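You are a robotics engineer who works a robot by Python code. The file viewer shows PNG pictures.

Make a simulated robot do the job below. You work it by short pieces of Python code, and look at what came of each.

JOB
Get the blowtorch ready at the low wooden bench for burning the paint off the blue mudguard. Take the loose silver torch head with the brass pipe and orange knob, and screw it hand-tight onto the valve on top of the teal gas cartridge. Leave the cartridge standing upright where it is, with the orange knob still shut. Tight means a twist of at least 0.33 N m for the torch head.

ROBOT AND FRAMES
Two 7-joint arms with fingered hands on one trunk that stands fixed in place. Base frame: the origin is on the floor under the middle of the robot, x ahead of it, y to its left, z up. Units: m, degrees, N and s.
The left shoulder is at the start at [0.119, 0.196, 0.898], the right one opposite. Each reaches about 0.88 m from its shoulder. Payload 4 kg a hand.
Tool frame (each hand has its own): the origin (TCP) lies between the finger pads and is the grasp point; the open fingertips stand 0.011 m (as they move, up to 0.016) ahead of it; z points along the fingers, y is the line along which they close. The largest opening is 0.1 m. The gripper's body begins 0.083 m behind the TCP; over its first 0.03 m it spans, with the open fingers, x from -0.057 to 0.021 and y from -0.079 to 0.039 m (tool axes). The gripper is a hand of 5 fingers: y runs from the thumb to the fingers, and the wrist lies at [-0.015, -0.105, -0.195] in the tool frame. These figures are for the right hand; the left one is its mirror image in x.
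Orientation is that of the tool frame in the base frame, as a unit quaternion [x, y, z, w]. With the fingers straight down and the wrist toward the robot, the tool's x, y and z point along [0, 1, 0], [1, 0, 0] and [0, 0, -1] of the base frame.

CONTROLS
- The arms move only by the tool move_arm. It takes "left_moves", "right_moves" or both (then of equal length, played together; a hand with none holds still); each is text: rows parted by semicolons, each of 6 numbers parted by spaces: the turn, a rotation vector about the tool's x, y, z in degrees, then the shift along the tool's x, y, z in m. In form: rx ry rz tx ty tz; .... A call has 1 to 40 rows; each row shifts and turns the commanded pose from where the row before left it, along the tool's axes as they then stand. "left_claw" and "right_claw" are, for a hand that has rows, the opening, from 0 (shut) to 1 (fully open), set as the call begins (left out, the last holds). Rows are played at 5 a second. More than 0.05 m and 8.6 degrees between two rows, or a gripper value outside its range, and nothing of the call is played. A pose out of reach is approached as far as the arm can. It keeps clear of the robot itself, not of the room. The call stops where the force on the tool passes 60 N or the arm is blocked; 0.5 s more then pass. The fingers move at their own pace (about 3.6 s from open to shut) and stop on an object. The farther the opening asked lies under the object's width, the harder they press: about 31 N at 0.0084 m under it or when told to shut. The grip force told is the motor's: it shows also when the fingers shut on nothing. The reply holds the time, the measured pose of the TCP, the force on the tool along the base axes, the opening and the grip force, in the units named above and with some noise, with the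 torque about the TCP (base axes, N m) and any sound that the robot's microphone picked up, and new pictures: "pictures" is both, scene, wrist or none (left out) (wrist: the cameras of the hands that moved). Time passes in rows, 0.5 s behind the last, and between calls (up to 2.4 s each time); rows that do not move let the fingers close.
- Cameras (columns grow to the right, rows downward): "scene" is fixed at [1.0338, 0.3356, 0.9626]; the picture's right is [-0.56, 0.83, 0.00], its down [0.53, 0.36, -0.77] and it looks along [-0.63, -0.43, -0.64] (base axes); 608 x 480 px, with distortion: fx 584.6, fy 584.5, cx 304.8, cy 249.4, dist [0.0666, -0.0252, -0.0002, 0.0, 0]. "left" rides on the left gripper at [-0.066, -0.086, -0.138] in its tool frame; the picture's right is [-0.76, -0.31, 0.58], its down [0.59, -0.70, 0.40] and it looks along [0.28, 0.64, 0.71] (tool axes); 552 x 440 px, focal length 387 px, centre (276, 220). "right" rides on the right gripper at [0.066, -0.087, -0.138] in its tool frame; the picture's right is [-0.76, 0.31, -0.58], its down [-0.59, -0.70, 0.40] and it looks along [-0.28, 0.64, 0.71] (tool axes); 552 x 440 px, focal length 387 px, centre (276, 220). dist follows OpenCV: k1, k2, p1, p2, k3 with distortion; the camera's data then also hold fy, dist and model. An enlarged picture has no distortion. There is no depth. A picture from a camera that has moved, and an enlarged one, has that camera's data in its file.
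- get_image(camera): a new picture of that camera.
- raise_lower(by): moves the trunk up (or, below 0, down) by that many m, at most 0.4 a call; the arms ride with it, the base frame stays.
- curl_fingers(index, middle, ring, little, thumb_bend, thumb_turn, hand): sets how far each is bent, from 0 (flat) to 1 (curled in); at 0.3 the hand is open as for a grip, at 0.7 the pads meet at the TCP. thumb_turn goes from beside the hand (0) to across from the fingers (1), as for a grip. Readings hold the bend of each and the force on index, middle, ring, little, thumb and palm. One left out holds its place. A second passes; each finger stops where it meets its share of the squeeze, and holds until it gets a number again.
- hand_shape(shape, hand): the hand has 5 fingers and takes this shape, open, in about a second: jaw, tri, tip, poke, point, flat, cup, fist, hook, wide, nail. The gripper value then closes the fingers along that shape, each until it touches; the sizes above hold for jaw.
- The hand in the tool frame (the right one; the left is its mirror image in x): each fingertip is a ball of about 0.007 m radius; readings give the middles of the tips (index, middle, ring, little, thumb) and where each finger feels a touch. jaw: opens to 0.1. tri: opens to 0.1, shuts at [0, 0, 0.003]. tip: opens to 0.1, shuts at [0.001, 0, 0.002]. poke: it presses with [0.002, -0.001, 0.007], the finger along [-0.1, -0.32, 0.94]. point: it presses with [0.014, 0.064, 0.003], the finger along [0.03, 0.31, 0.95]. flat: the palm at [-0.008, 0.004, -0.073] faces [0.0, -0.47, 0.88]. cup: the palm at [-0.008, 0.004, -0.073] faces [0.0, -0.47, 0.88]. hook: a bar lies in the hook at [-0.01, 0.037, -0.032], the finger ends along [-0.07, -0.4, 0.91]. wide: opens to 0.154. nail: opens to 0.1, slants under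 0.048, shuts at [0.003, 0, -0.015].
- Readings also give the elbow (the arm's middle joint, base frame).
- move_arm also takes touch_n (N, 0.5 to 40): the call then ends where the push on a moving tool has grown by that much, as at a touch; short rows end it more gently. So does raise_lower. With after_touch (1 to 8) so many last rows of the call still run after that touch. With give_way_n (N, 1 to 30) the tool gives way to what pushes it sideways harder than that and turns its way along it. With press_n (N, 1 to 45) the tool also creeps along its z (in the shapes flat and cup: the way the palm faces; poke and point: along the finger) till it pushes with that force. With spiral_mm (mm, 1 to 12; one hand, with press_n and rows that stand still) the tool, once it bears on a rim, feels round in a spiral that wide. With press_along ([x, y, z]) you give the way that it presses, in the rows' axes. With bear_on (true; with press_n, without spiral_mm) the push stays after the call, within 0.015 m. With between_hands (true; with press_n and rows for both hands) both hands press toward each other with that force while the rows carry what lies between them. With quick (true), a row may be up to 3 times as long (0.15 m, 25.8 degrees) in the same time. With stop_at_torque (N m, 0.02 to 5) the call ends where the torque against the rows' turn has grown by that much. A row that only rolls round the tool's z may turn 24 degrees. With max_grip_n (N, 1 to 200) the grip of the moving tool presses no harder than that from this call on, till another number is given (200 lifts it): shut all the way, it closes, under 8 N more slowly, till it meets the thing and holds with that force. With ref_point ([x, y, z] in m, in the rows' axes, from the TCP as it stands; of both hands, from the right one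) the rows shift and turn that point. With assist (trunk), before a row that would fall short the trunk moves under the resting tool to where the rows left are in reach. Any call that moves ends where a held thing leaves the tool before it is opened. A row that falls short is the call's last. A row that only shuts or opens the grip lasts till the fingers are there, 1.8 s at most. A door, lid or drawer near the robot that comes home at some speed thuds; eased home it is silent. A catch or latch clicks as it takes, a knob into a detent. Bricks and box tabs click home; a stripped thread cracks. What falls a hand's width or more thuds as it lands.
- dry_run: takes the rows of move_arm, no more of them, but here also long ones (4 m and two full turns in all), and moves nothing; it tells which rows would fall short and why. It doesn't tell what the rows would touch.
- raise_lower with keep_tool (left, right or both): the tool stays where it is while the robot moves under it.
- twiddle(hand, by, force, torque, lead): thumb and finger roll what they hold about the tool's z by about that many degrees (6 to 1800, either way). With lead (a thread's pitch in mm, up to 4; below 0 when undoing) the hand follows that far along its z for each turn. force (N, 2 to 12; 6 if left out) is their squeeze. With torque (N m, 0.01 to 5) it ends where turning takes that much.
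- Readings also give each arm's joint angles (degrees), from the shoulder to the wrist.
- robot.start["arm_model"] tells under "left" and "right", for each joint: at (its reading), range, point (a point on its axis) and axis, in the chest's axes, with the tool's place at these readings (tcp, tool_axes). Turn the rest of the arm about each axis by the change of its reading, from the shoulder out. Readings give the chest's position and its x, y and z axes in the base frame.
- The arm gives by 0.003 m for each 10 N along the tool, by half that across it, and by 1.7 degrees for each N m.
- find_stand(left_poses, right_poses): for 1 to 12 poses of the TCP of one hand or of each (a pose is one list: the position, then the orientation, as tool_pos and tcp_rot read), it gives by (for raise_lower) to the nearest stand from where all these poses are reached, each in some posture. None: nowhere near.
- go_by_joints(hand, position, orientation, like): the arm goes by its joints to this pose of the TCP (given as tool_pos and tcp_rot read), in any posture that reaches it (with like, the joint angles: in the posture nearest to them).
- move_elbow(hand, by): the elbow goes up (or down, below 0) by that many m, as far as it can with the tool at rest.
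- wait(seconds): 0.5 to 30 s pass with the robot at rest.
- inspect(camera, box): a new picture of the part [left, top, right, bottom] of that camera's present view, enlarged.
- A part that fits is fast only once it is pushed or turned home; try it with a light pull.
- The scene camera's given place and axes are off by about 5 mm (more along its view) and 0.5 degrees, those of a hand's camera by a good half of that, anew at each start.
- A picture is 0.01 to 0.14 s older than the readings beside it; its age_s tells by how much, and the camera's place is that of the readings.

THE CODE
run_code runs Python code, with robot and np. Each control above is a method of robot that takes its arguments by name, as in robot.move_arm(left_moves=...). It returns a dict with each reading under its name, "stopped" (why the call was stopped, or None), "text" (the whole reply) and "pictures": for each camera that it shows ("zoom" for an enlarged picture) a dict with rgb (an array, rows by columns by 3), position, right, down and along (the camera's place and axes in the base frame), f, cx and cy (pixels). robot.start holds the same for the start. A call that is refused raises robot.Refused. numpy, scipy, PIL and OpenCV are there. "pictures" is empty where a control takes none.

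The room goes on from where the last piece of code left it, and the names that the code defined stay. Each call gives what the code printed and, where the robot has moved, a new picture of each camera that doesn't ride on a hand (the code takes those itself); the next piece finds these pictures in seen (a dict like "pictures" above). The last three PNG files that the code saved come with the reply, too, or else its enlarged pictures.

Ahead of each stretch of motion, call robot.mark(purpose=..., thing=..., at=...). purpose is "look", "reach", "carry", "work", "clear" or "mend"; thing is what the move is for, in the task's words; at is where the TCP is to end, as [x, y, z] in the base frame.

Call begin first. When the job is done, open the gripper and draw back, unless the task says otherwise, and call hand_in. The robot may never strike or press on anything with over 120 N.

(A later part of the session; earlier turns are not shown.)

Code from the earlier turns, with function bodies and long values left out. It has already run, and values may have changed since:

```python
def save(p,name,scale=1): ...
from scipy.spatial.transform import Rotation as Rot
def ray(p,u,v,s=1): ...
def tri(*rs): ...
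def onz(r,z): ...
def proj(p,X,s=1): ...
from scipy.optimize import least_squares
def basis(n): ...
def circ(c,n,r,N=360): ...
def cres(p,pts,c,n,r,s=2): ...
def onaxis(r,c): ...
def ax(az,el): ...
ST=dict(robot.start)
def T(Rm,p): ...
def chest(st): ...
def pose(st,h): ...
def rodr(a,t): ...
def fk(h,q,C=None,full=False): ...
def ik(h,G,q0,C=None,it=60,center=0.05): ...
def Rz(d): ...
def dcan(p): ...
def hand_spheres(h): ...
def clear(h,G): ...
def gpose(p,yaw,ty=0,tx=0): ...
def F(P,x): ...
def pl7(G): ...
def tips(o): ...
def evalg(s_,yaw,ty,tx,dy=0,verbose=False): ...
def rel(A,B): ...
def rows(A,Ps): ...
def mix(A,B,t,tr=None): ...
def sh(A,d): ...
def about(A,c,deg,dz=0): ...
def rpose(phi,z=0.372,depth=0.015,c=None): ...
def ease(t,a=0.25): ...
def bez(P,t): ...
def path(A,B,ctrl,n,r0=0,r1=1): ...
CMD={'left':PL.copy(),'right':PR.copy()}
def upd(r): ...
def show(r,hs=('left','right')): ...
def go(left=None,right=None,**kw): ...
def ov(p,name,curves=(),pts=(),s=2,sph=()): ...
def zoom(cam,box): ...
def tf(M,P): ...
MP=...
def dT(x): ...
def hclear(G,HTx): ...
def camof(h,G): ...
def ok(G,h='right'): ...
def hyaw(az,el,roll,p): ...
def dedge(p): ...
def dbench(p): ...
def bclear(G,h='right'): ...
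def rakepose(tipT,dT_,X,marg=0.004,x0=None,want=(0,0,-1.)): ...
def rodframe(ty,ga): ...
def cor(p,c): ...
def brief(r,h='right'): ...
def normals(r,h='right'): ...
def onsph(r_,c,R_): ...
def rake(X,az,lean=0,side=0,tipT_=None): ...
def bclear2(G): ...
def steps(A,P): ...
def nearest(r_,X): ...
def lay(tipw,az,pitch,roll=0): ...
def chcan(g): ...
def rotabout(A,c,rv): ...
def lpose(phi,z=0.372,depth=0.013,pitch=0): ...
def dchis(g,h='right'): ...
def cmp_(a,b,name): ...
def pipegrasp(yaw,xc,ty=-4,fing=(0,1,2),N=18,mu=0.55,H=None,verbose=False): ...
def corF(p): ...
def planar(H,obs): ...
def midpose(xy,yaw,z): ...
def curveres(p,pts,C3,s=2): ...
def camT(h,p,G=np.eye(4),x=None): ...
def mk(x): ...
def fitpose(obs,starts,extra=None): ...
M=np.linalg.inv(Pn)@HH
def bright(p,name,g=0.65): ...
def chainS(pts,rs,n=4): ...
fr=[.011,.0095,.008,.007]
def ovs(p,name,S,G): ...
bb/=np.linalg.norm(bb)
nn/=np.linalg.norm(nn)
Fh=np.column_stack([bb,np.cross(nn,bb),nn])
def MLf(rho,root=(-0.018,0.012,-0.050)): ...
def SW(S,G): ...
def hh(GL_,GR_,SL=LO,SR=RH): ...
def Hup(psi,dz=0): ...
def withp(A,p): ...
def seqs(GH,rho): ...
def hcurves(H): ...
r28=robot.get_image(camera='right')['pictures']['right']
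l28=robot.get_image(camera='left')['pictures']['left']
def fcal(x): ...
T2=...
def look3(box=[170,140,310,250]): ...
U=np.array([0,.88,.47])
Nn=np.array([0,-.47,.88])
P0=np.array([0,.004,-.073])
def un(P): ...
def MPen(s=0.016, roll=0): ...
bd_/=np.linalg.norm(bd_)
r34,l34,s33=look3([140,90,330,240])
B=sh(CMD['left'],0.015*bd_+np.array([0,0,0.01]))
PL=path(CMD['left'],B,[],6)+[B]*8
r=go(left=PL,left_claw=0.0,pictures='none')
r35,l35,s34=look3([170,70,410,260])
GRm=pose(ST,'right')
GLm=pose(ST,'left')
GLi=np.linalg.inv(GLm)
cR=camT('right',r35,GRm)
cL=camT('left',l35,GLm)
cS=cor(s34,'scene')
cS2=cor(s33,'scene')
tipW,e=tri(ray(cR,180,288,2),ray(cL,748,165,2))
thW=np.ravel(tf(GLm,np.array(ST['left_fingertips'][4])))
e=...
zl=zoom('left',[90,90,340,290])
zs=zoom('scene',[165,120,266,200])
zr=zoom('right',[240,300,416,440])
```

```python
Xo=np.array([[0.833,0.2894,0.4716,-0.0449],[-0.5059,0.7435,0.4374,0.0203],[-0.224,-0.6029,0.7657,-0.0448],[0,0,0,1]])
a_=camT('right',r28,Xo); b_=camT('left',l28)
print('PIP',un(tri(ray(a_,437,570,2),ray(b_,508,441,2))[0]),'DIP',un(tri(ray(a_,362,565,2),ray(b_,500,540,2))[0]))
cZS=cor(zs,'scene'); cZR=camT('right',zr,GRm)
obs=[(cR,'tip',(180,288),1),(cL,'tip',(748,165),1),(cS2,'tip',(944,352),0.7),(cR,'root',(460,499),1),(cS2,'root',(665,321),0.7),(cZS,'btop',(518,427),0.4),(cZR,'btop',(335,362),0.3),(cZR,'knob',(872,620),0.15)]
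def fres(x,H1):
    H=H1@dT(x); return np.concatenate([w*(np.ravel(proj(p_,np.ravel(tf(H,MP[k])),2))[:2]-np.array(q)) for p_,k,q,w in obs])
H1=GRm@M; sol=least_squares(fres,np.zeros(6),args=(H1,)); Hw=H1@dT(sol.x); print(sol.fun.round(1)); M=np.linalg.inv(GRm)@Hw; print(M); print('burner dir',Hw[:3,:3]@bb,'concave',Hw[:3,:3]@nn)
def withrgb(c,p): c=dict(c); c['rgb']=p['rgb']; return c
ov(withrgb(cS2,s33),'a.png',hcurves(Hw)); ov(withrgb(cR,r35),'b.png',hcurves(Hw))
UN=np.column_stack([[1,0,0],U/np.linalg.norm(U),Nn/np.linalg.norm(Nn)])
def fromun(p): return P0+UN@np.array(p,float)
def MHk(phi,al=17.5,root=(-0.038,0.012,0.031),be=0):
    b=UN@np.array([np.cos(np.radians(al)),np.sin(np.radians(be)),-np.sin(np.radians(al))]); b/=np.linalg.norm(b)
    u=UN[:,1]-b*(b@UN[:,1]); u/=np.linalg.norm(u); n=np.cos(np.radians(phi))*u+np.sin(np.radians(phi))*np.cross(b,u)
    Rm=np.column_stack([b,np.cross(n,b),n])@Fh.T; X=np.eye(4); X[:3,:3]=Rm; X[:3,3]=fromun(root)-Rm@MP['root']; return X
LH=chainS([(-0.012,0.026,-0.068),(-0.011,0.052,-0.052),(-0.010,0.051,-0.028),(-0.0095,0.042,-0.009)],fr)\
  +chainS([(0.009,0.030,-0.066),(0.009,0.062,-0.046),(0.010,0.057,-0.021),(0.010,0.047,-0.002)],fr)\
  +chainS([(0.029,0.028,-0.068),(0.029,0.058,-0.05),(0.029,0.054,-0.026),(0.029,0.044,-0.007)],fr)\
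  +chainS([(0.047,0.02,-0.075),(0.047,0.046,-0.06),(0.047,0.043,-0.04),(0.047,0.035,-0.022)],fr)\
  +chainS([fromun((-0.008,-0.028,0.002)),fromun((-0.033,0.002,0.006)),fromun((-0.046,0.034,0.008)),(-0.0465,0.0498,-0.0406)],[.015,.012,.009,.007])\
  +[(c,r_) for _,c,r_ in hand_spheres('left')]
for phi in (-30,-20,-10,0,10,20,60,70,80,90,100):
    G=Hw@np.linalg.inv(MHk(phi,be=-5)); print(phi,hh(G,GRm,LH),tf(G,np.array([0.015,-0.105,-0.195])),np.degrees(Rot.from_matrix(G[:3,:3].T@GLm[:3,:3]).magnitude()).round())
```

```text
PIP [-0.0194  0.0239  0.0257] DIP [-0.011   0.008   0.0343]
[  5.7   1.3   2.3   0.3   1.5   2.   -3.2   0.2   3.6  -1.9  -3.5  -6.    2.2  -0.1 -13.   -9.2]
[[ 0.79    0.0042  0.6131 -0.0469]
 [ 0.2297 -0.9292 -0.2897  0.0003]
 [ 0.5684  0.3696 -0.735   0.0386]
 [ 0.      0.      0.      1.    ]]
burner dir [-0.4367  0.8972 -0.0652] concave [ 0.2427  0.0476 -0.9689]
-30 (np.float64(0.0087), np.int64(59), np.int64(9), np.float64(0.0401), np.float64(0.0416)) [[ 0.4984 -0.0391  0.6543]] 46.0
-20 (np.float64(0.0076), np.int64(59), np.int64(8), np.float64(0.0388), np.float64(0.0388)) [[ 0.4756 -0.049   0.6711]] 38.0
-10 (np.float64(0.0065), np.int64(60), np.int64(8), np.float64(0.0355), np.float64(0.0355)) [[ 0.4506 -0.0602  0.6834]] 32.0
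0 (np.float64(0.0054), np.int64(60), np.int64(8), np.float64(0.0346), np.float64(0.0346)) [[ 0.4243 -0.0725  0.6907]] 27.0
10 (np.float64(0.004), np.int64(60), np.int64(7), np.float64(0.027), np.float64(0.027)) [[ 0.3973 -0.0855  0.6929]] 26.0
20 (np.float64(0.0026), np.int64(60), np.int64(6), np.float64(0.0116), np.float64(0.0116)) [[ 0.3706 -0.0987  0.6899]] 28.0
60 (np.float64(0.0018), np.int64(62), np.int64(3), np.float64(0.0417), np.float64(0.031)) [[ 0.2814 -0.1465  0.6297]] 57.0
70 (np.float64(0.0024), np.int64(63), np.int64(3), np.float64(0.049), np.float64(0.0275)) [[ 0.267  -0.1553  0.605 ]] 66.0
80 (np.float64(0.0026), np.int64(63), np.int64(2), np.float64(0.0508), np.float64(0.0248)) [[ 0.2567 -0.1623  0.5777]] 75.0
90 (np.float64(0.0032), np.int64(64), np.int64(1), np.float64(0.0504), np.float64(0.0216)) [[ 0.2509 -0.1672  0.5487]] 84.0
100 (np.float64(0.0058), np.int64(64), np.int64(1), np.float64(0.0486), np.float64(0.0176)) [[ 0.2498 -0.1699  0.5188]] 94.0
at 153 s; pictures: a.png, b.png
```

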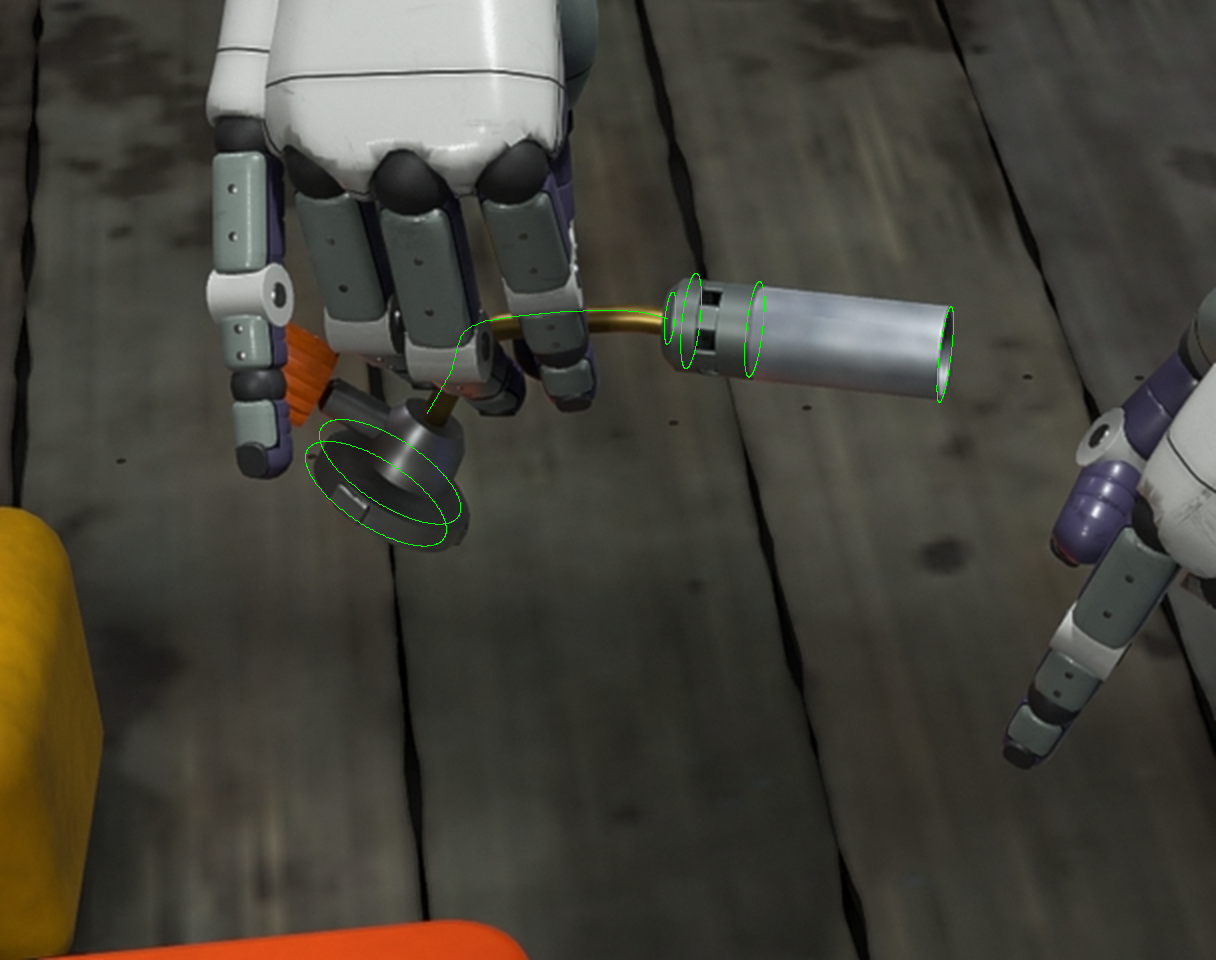

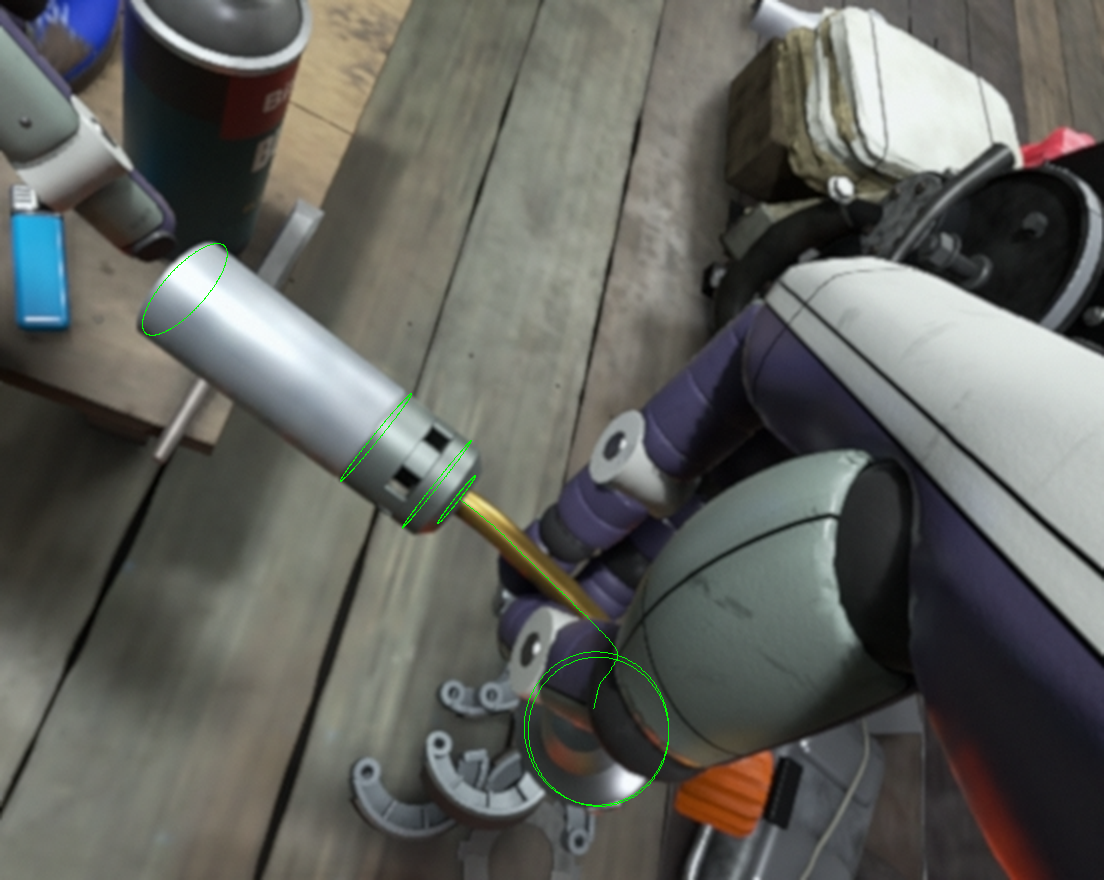

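```python
PHI_=-3
Gk=Hw@np.linalg.inv(MHk(PHI_,root=(-0.039,0.008,0.033),be=-5))
nW=Gk[:3,:3]@UN[:,2]; bW=Hw[:3,:3]@bb
Gk0=sh(Gk,-0.012*nW+0.002*bW)
PL=path(CMD['left'],Gk0,[Gk[:3,3]+0.10*bW-0.035*nW,Gk[:3,3]+0.01*bW-0.04*nW],14,0,0.7)
print(steps(CMD['left'],PL))
BUR=np.array([MP['root']+bb*t for t in np.linspace(0.008,0.06,14)])
for a in PL+[Gk]:
    sa,ra=SW(LH,a); bp=tf(Hw,BUR); Li=np.linalg.inv(a)
    print(a[:3,3],hh(a,GRm,LH)[:3],'bur',(np.linalg.norm(sa[:65,None]-bp[None],axis=2)-ra[:65,None]-0.011).min().round(4),un(np.ravel(tf(Li@Hw,MP['root']))),un(np.ravel(tf(Li@Hw,MP['tip']))))
MLx=MHk(PHI_,root=(-0.039,0.005,0.030),be=-3)
Ls=[Gk0,Gk,Hup(160,0.05)@np.linalg.inv(MLx)]+[Hup(p_)@np.linalg.inv(MLx) for p_ in range(160,-161,-20)]
Rs=[GRm,GRm,rpose(80,0.372,-0.085)]+[rpose(80,0.372,0.013)]*(len(Ls)-3)
print(robot.dry_run(left_moves=rows(CMD['left'],Ls),right_moves=rows(CMD['right'],Rs))['text'])
```

```text
3.8
[ 0.3513 -0.0648  0.4731] (np.float64(0.1013), np.int64(64), np.int64(8)) bur 0.0254 [-0.1446  0.0601  0.0201] [-0.0851  0.0336  0.0198]
[ 0.3552 -0.0647  0.4752] (np.float64(0.1007), np.int64(64), np.int64(8)) bur 0.0263 [-0.1441  0.057   0.0268] [-0.084   0.0318  0.0254]
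[ 0.3619 -0.0661  0.4786] (np.float64(0.0986), np.int64(64), np.int64(7)) bur 0.0274 [-0.1412  0.0515  0.0371] [-0.0804  0.0283  0.034 ]
[ 0.371  -0.0709  0.4826] (np.float64(0.0937), np.int64(63), np.int64(5)) bur 0.0285 [-0.1339  0.0435  0.0492] [-0.0723  0.0232  0.0435]
[ 0.3802 -0.0789  0.4862] (np.float64(0.0856), np.int64(61), np.int64(4)) bur 0.0294 [-0.123   0.0352  0.059 ] [-0.0608  0.0178  0.0507]
[ 0.3889 -0.0891  0.4891] (np.float64(0.0756), np.int64(60), np.int64(4)) bur 0.0293 [-0.1097  0.0275  0.066 ] [-0.0471  0.0129  0.055 ]
[ 0.3967 -0.101   0.4915] (np.float64(0.0653), np.int64(60), np.int64(4)) bur 0.0288 [-0.0951  0.0206  0.07  ] [-0.0324  0.009   0.0563]
[ 0.4031 -0.1138  0.4932] (np.float64(0.0552), np.int64(60), np.int64(4)) bur 0.0284 [-0.0802  0.0149  0.0712] [-0.0177  0.0061  0.0547]
[ 0.4079 -0.1268  0.4944] (np.float64(0.0462), np.int64(60), np.int64(4)) bur 0.0276 [-0.0662  0.0104  0.0696] [-0.0042  0.0045  0.0504]
[ 0.4107 -0.1393  0.4949] (np.float64(0.0345), np.int64(59), np.int64(4)) bur 0.0248 [-0.0551  0.0093  0.0634] [0.0068 0.0037 0.0439]
[ 0.4111 -0.1502  0.495 ] (np.float64(0.0245), np.int64(59), np.int64(4)) bur 0.0205 [-0.0469  0.0087  0.0562] [0.015  0.003  0.0367]
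[ 0.4098 -0.1572  0.4947] (np.float64(0.0187), np.int64(59), np.int64(5)) bur 0.0165 [-0.0428  0.0083  0.0504] [0.0191 0.0027 0.0309]
[ 0.4082 -0.1609  0.4944] (np.float64(0.0159), np.int64(59), np.int64(5)) bur 0.0136 [-0.0413  0.0082  0.0467] [0.0207 0.0025 0.0272]
[ 0.4076 -0.162   0.4942] (np.float64(0.0152), np.int64(59), np.int64(5)) bur 0.0126 [-0.0409  0.0082  0.0455] [0.021  0.0025 0.026 ]
[ 0.3999 -0.1721  0.4928] (np.float64(0.0085), np.int64(59), np.int64(7)) bur 0.0015 [-0.039   0.008   0.0329] [0.0229 0.0023 0.0134]
every row is in reach
left fingertips at the last pose, as now bent (base frame): [[0.451, 0.041, 0.542], [0.44, 0.03, 0.547], [0.429, 0.022, 0.555], [0.415, 0.017, 0.563], [0.436, 0.066, 0.472]]
right fingertips at the last pose, as now bent (base frame): [[0.518, 0.064, 0.382], [0.518, 0.066, 0.364], [0.514, 0.061, 0.349], [0.571, 0.025, 0.327], [0.506, 0.067, 0.375]]
at 153 s; pictures: scene
```

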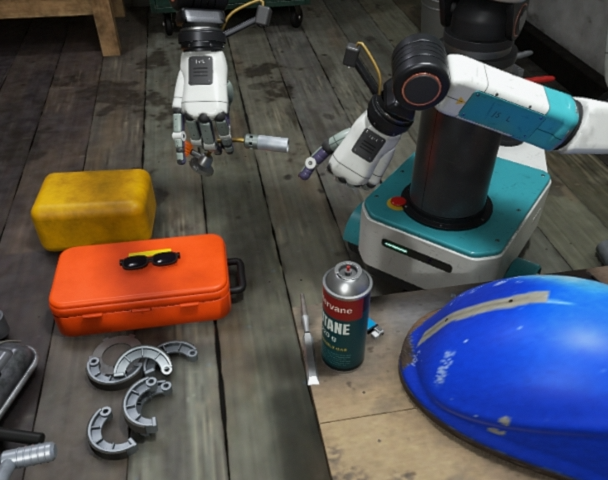

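```python
robot.mark(purpose='reach',thing='torch head',at=[float(x) for x in Gk[:3,3]])
r=robot.hand_shape(shape='hook',hand='left'); upd(r); print(r['left_bend'],r['left_fingertips'])
PL=path(CMD['left'],Gk,[Gk[:3,3]+0.10*bW-0.035*nW,Gk[:3,3]+0.0*bW-0.05*nW],16,0,0.65)
for a in PL[-6:]:
    sa,ra=SW(LH,a); print((np.linalg.norm(sa[:65,None]-bp[None],axis=2)-ra[:65,None]-0.011).min().round(4),end=' ')
assert max(r['left_bend'][:4])<0.7
r=go(left=PL,pictures='none'); print(r['stopped']); brief(r,'left'); brief(r,'right')
r36,l36,s35=look3([160,70,350,220])
```

```text
[0.52, 0.43, 0.48, 0.6, 0.74, 0.13] [[-0.0082, 0.0378, -0.01], [0.0099, 0.0433, -0.0042], [0.0295, 0.0364, -0.0082], [0.0467, 0.0266, -0.0229], [-0.0492, 0.0475, -0.0399]]
0.0253 0.0196 0.0129 0.007 0.0029 0.0015 None
t 157.4 None []
   tool_pos [0.4013, -0.1729, 0.4951]
   force [-0.3, 0.1, 0.0]
   torque [0.02, 0.0, 0.0]
   bend [0.49, 0.42, 0.47, 0.59, 0.74, 0.13]
   finger forces [0.0, 0.0, 0.0, 0.0, 0.1, 0.1]
   fingertips [[-0.0078, 0.0398, -0.0105], [0.0099, 0.0449, -0.0037], [0.0287, 0.0397, -0.0075], [0.0472, 0.028, -0.0236], [-0.0496, 0.0473, -0.0408]]
t 157.4 None []
   tool_pos [0.4594, -0.2051, 0.513]
   force [0.1, 1.5, -0.4]
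   torque [-0.01, -0.02, 0.01]
   bend [0.71, 0.71, 0.73, 0.16, 0.71, 1.0]
   finger forces [1.6, 0.1, 0.7, 0.0, 2.4, 0.1]
   fingertips [[0.0071, 0.0045, 0.001], [-0.0108, 0.0049, 0.0036], [-0.026, 0.0027, -0.0035], [-0.0481, 0.0644, -0.0294], [-0.0009, -0.0073, 0.0015]]
   touch [[0.0059, 0.0016, -0.0053], None, [-0.023, -0.0015, -0.0014], None, [0.0, -0.003, -0.0044]]
at 157 s; pictures: scene, a.png, b.png, c.png
```

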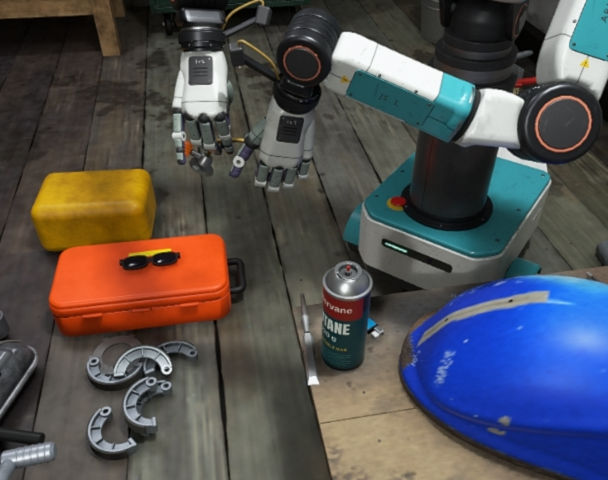

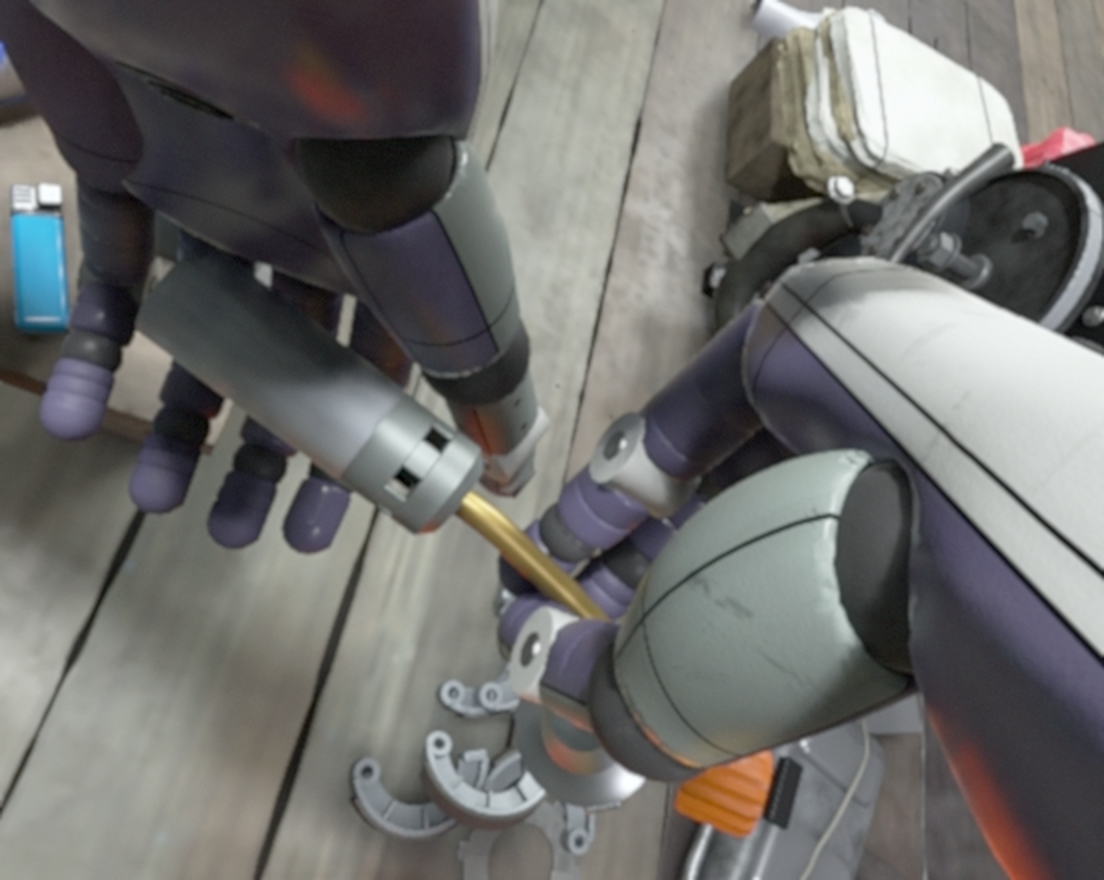

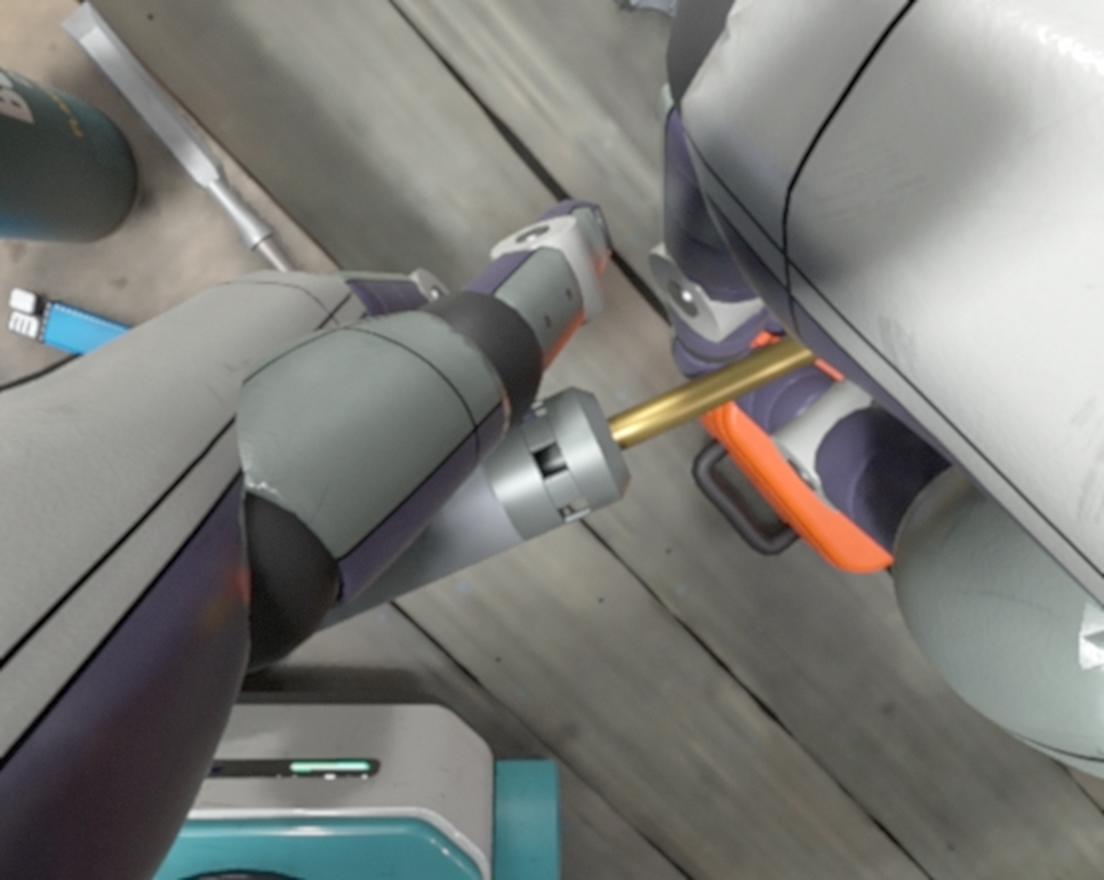

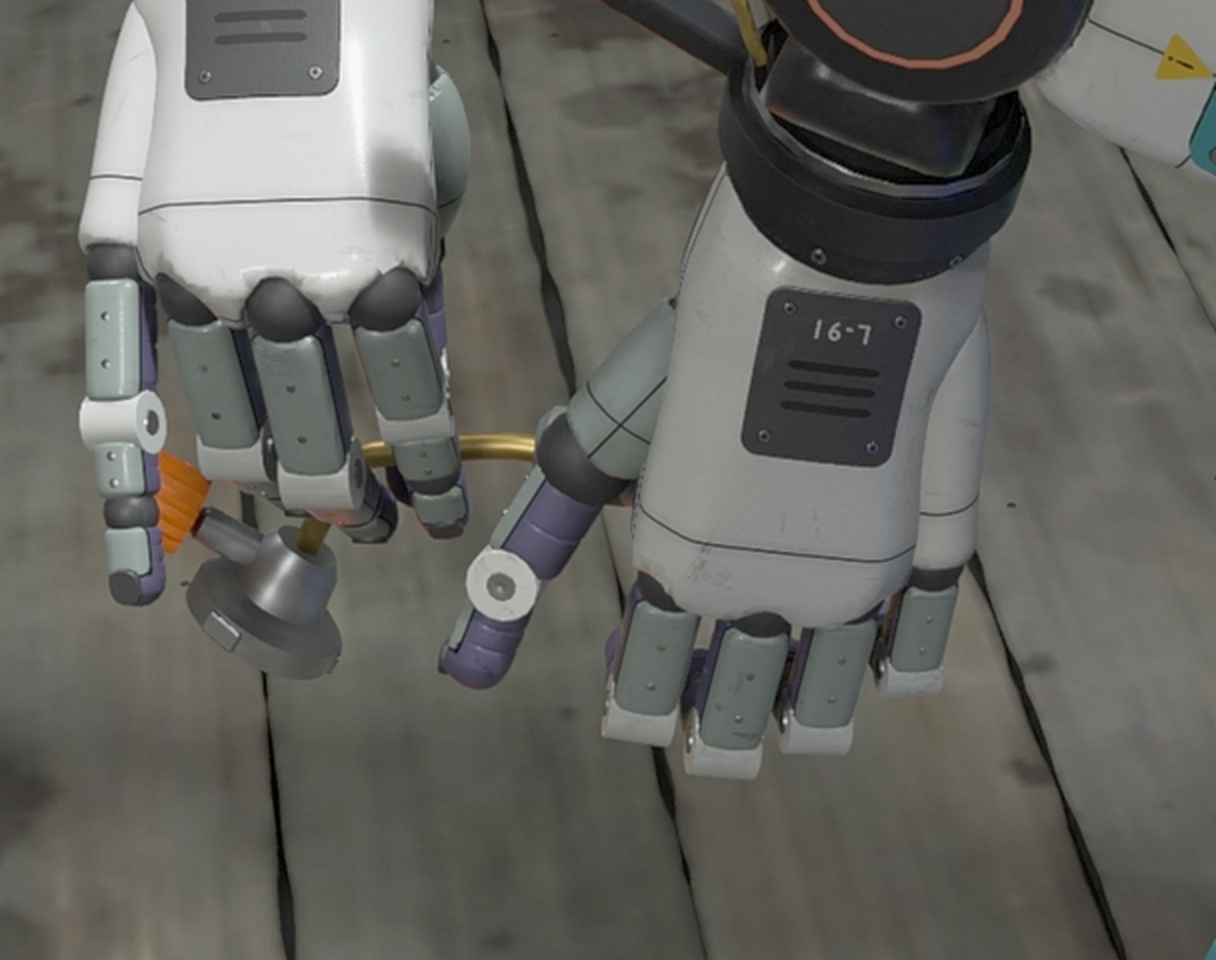

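```python
GRm=pose(ST,'right'); GLm=pose(ST,'left'); X=np.linalg.inv(GLm)@GRm
cl_=camT('left',l36); cr_=camT('right',r36,X)
rt,e=T2((460,499),(612,433)); print(un(rt),e,un(np.ravel(tf(X@M,MP['tip']))),un(T2((476,362),(482,355))[0]))
q_=un(rt); corr=np.clip(np.array([0.0,q_[1]-0.006,q_[2]-0.0315]),-0.005,0.005); print(corr)
B=sh(CMD['left'],GLm[:3,:3]@(UN@corr))
r=go(left=path(CMD['left'],B,[],4)+[B]*14,left_claw=0.0,pictures='none'); print(r['stopped']); brief(r,'left'); print(r['left_opening'],r['left_grip_force']); brief(r,'right')
for t in r['left_fingertips']: print(un(np.array(t)))
r37,l37,s36=look3([160,70,350,220])
```

```text
[-0.0377  0.0125  0.0329] [0.0003, 0.0003] [0.0246 0.0041 0.0141] [-0.0317  0.0063  0.0062]
[0.     0.005  0.0014]
None
t 163.1 None []
   tool_pos [0.401, -0.1756, 0.4891]
   force [2.8, 1.3, 1.6]
   mean force [2.38, 1.34, 1.0]
   torque [-0.1, -0.02, 0.18]
   bend [0.99, 1.0, 1.0, 1.0, 0.73, 0.12]
   finger forces [8.4, 4.1, 0.0, 0.1, 15.3, 0.8]
   fingertips [[-0.0079, -0.0109, -0.0462], [0.0106, -0.0188, -0.0605], [0.0258, -0.0229, -0.069], [0.0418, -0.0165, -0.0573], [-0.0502, 0.0485, -0.0403]]
   touch [[-0.009, -0.0088, -0.0493], [0.0087, -0.0118, -0.0587], None, None, [-0.0249, -0.0023, -0.0636]]
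0.0 31.0
t 163.1 None []
   tool_pos [0.4604, -0.2048, 0.5142]
   force [-3.0, -0.5, -2.4]
   mean force [-2.51, -1.21, -2.07]
   torque [0.0, 0.02, -0.03]
   bend [0.71, 0.71, 0.73, 0.16, 0.66, 1.0]
   finger forces [2.4, 0.0, 0.1, 0.1, 6.1, 0.0]
   fingertips [[0.0061, 0.0044, 0.0025], [-0.0108, 0.0049, 0.0036], [-0.026, 0.0027, -0.0035], [-0.0481, 0.0644, -0.0294], [0.0001, -0.006, 0.0011]]
   touch [[0.0067, 0.002, -0.0071], None, None, None, [-0.0004, -0.0039, -0.005]]
[-0.0079 -0.0005  0.0306]
[ 0.0106 -0.0142  0.0217]
[ 0.0258 -0.0218  0.0162]
[ 0.0418 -0.0107  0.0235]
[-0.0502  0.0545  0.0079]
at 163 s; pictures: scene, a.png, b.png, c.png
```

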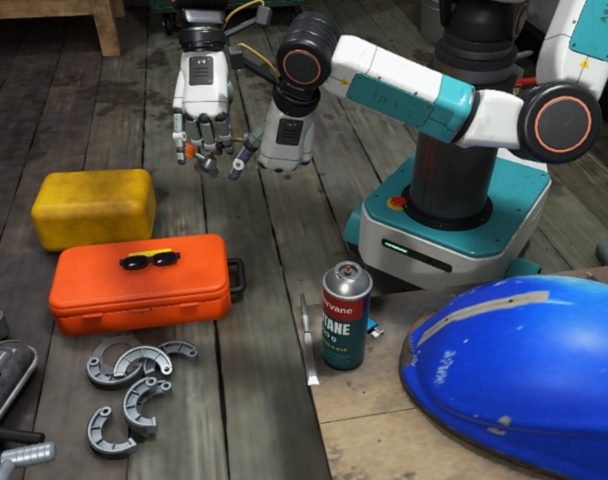

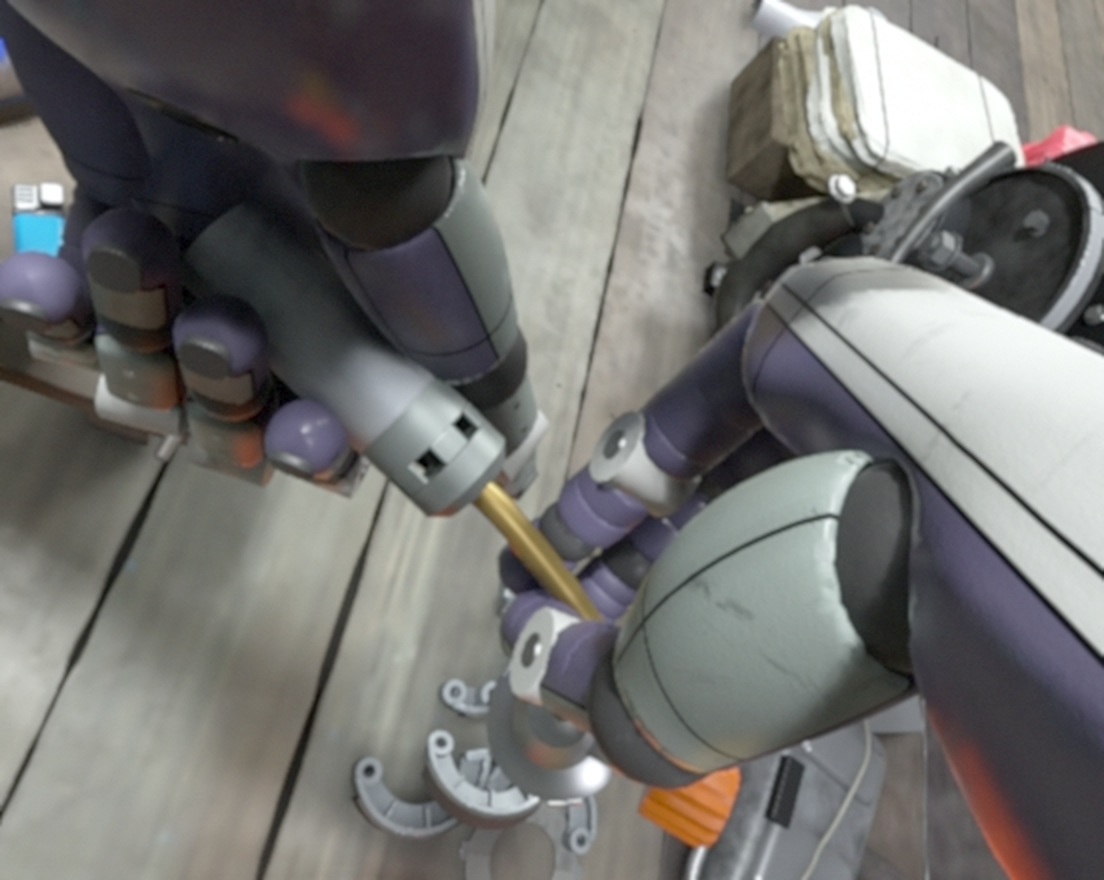

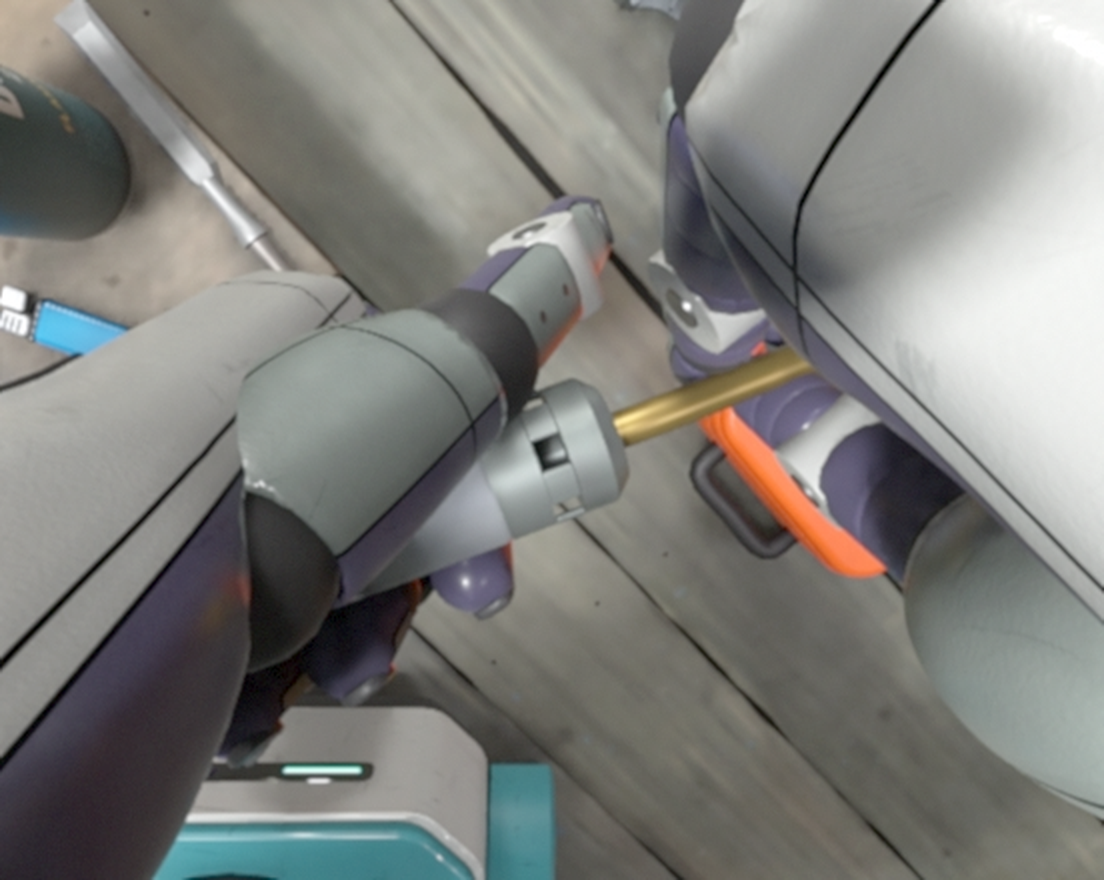

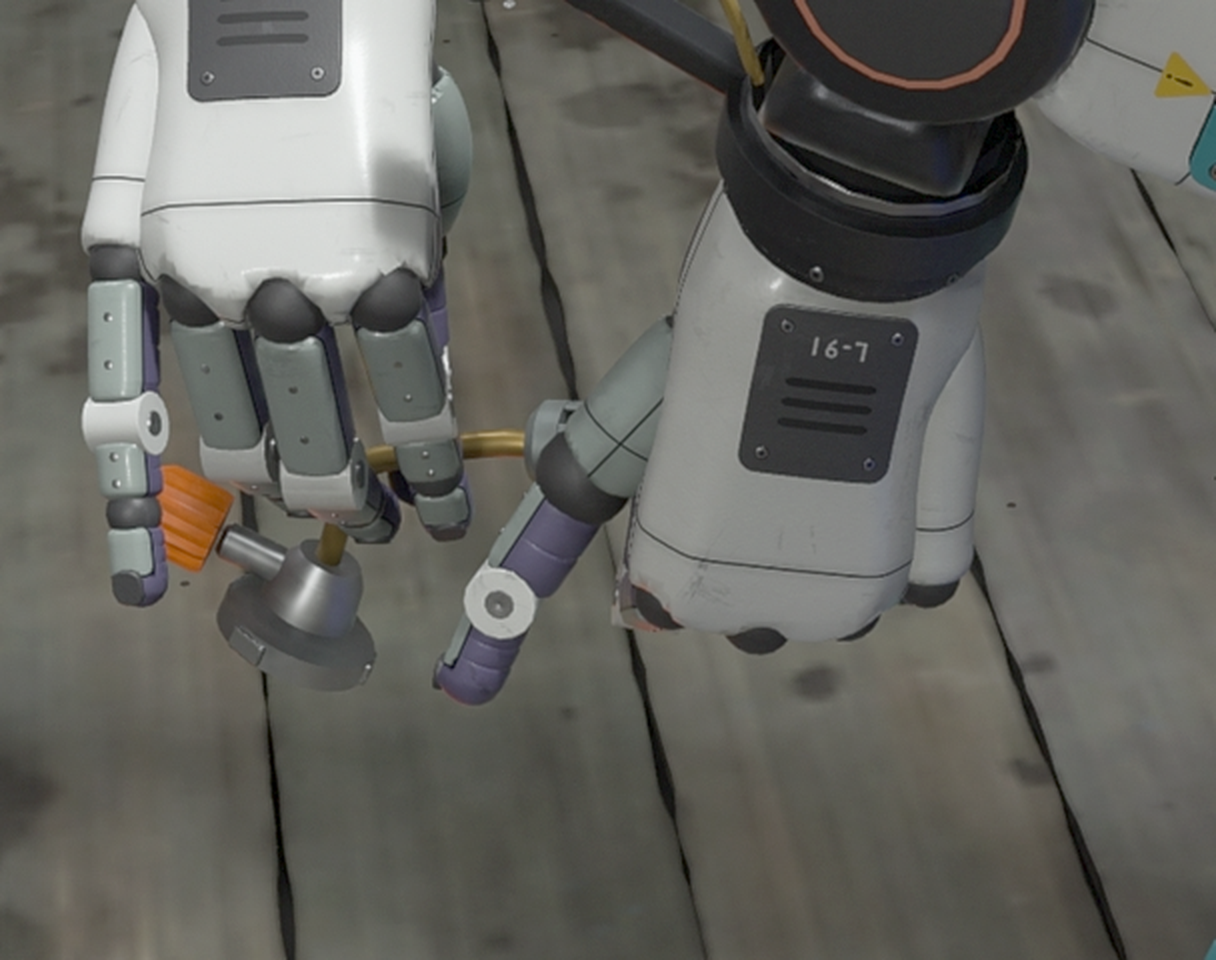

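```python
GRm=pose(ST,'right'); GLm=pose(ST,'left'); X=np.linalg.inv(GLm)@GRm
cl_=camT('left',l37); cr_=camT('right',r37,X)
rt,e=T2((480,488),(612,430)); o,d=ray(cr_,232,243,2)
fe=min([o+s_*d for s_ in np.arange(0.14,0.21,0.0005)],key=lambda P:abs(np.linalg.norm(P-rt)-0.066)); print(un(rt),e,un(fe))
for s_ in np.arange(0.15,0.2,0.005): print(un(o+s_*d),np.linalg.norm(o+s_*d-rt).round(4),proj(cl_,o+s_*d,2))
for t in ST['left_touch']:
    if t: print('touch',un(np.array(t)))
zr=zoom('right',[0,60,290,290]); bright(zr,'a.png',0.45)
zl=zoom('left',[80,170,350,385]); bright(zl,'b.png',0.45)
```

```text
[-0.0411 -0.0002  0.0272] [0.0002, 0.0002] [ 0.0184 -0.0075 -0.0002]
[ 0.0146 -0.0188  0.005 ] 0.0628 [[226.1837 605.1678]]
[ 0.0161 -0.0145  0.003 ] 0.0637 [[220.4184 583.9561]]
[ 0.0176 -0.0101  0.001 ] 0.065 [[215.0068 564.046 ]]
[ 0.019  -0.0058 -0.001 ] 0.0667 [[209.9175 545.3214]]
[ 0.0205 -0.0015 -0.003 ] 0.0686 [[205.1224 527.6795]]
[ 0.022   0.0028 -0.005 ] 0.0709 [[200.5967 511.0288]]
[ 0.0234  0.0072 -0.007 ] 0.0734 [[196.3184 495.2883]]
[ 0.0249  0.0115 -0.009 ] 0.0762 [[192.2678 480.3853]]
[ 0.0263  0.0158 -0.011 ] 0.0792 [[188.4271 466.2546]]
[ 0.0278  0.0202 -0.013 ] 0.0824 [[184.7804 452.8377]]
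[ 0.0293  0.0245 -0.0151] 0.0857 [[181.3133 440.0819]]
touch [-0.009  -0.0001  0.0269]
touch [ 0.0087 -0.0072  0.02  ]
touch [-0.0249 -0.0011  0.0112]
at 163 s; pictures: a.png, b.png
```

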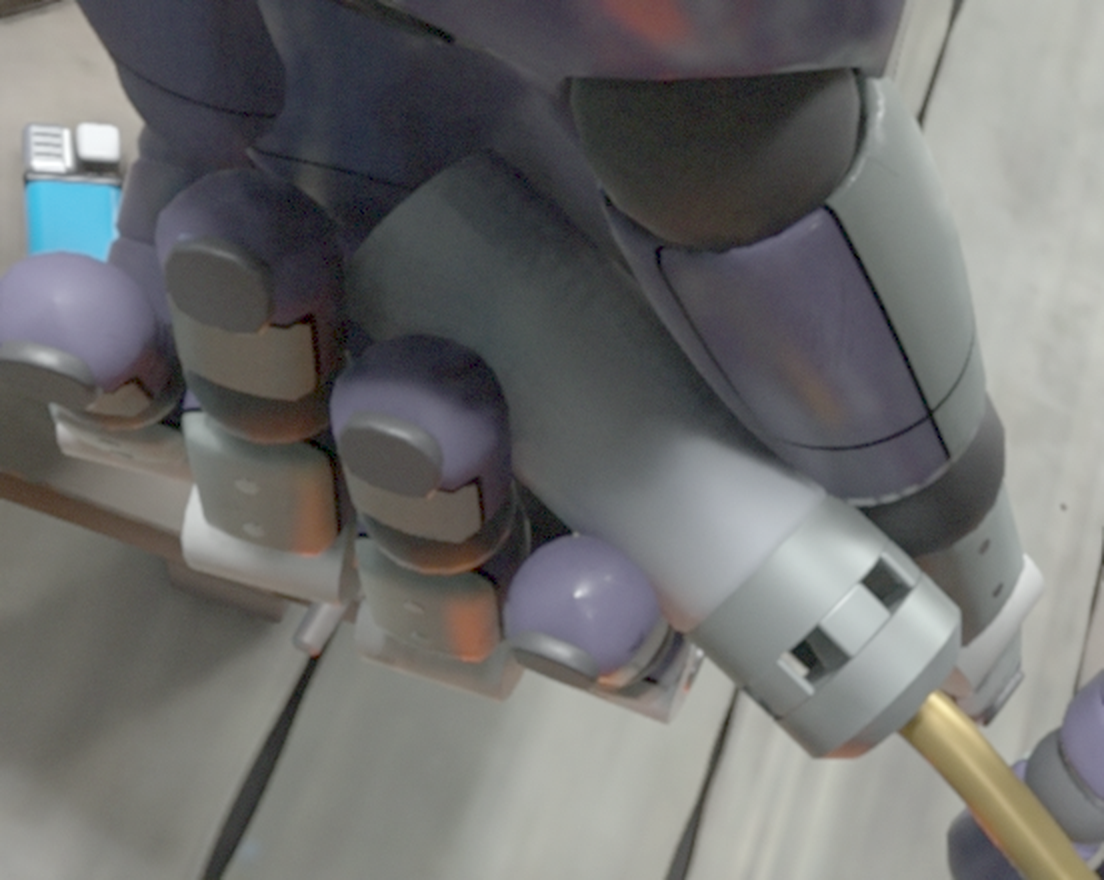

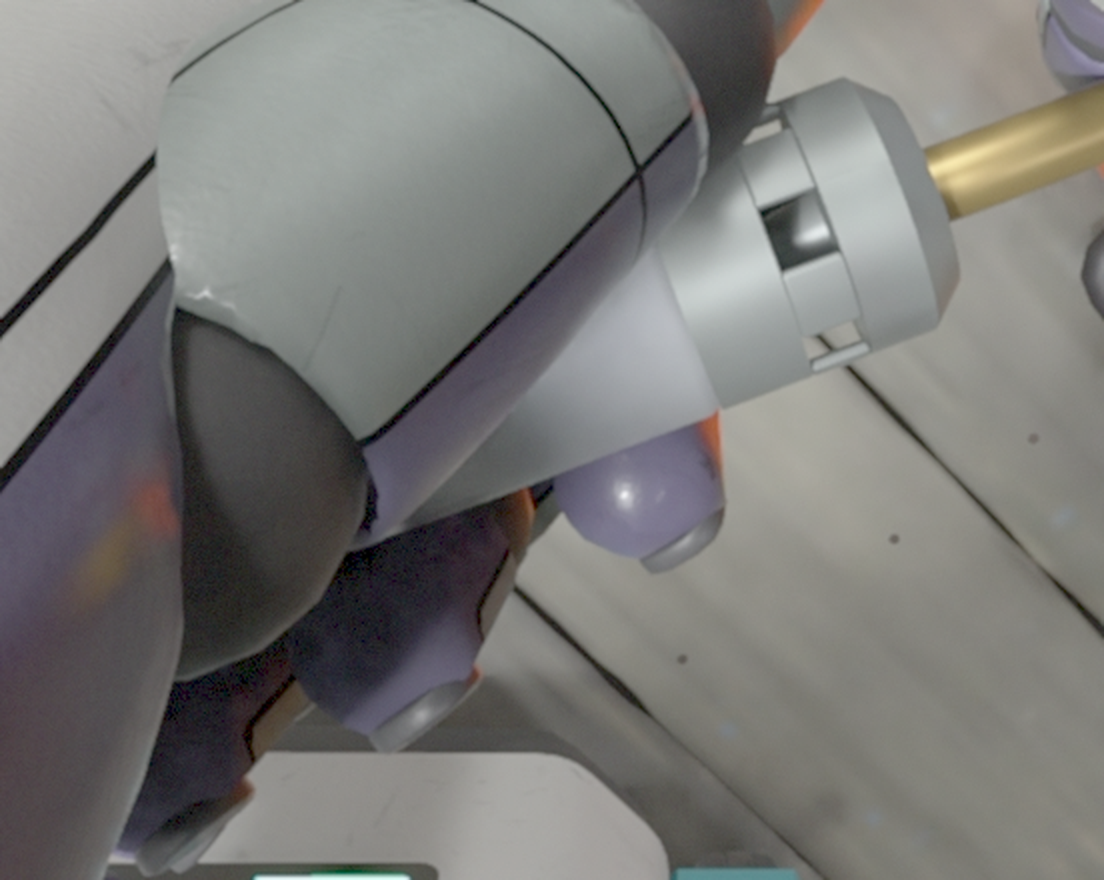

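```python
A=CMD['right']; B=sh(A,A[:3,:3]@np.array([-0.003,-0.003,0.011]))
robot.mark(purpose='clear',thing='torch head',at=[float(x) for x in B[:3,3]])
r=go(right=path(A,B,[],4),pictures='none'); print(r['stopped'])
if r['stopped']:
    r=go(right=path(CMD['right'],B,[],3),pictures='none'); print(r['stopped'])
r=robot.wait(seconds=1.0); upd(r)
brief(r,'left'); brief(r,'right')
r38,l38,s37=look3([160,70,350,220])
```

```text
None
t 165.4 None []
   tool_pos [0.3988, -0.1762, 0.4896]
   force [1.1, -1.4, 0.1]
   mean force [1.2, -0.97, 0.13]
   torque [0.04, 0.06, -0.01]
   bend [0.99, 1.0, 1.0, 1.0, 0.73, 0.12]
   finger forces [8.7, 3.5, 0.1, 0.1, 9.0, 3.1]
   fingertips [[-0.0064, -0.0106, -0.0457], [0.0102, -0.0195, -0.0606], [0.026, -0.0234, -0.0698], [0.0421, -0.0195, -0.065], [-0.0502, 0.0485, -0.0403]]
   touch [[-0.0092, -0.0074, -0.0485], [0.0075, -0.0124, -0.0608], None, None, [-0.0242, -0.0014, -0.0636]]
t 165.4 None []
   tool_pos [0.4571, -0.2093, 0.5027]
   force [-0.9, 1.3, 0.5]
   mean force [-1.37, 1.09, 0.16]
   torque [0.0, -0.02, -0.02]
   bend [0.71, 0.71, 0.73, 0.16, 0.73, 1.0]
   finger forces [1.3, 0.1, 0.1, 0.0, 0.1, 0.1]
   fingertips [[0.0071, 0.006, 0.0025], [-0.0108, 0.0049, 0.0036], [-0.026, 0.0027, -0.0035], [-0.0481, 0.0644, -0.0294], [0.0014, -0.0036, 0.001]]
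   touch [[0.0096, 0.0041, -0.0155], None, None, None, None]
at 165 s; pictures: scene, a.png, b.png, c.png
```

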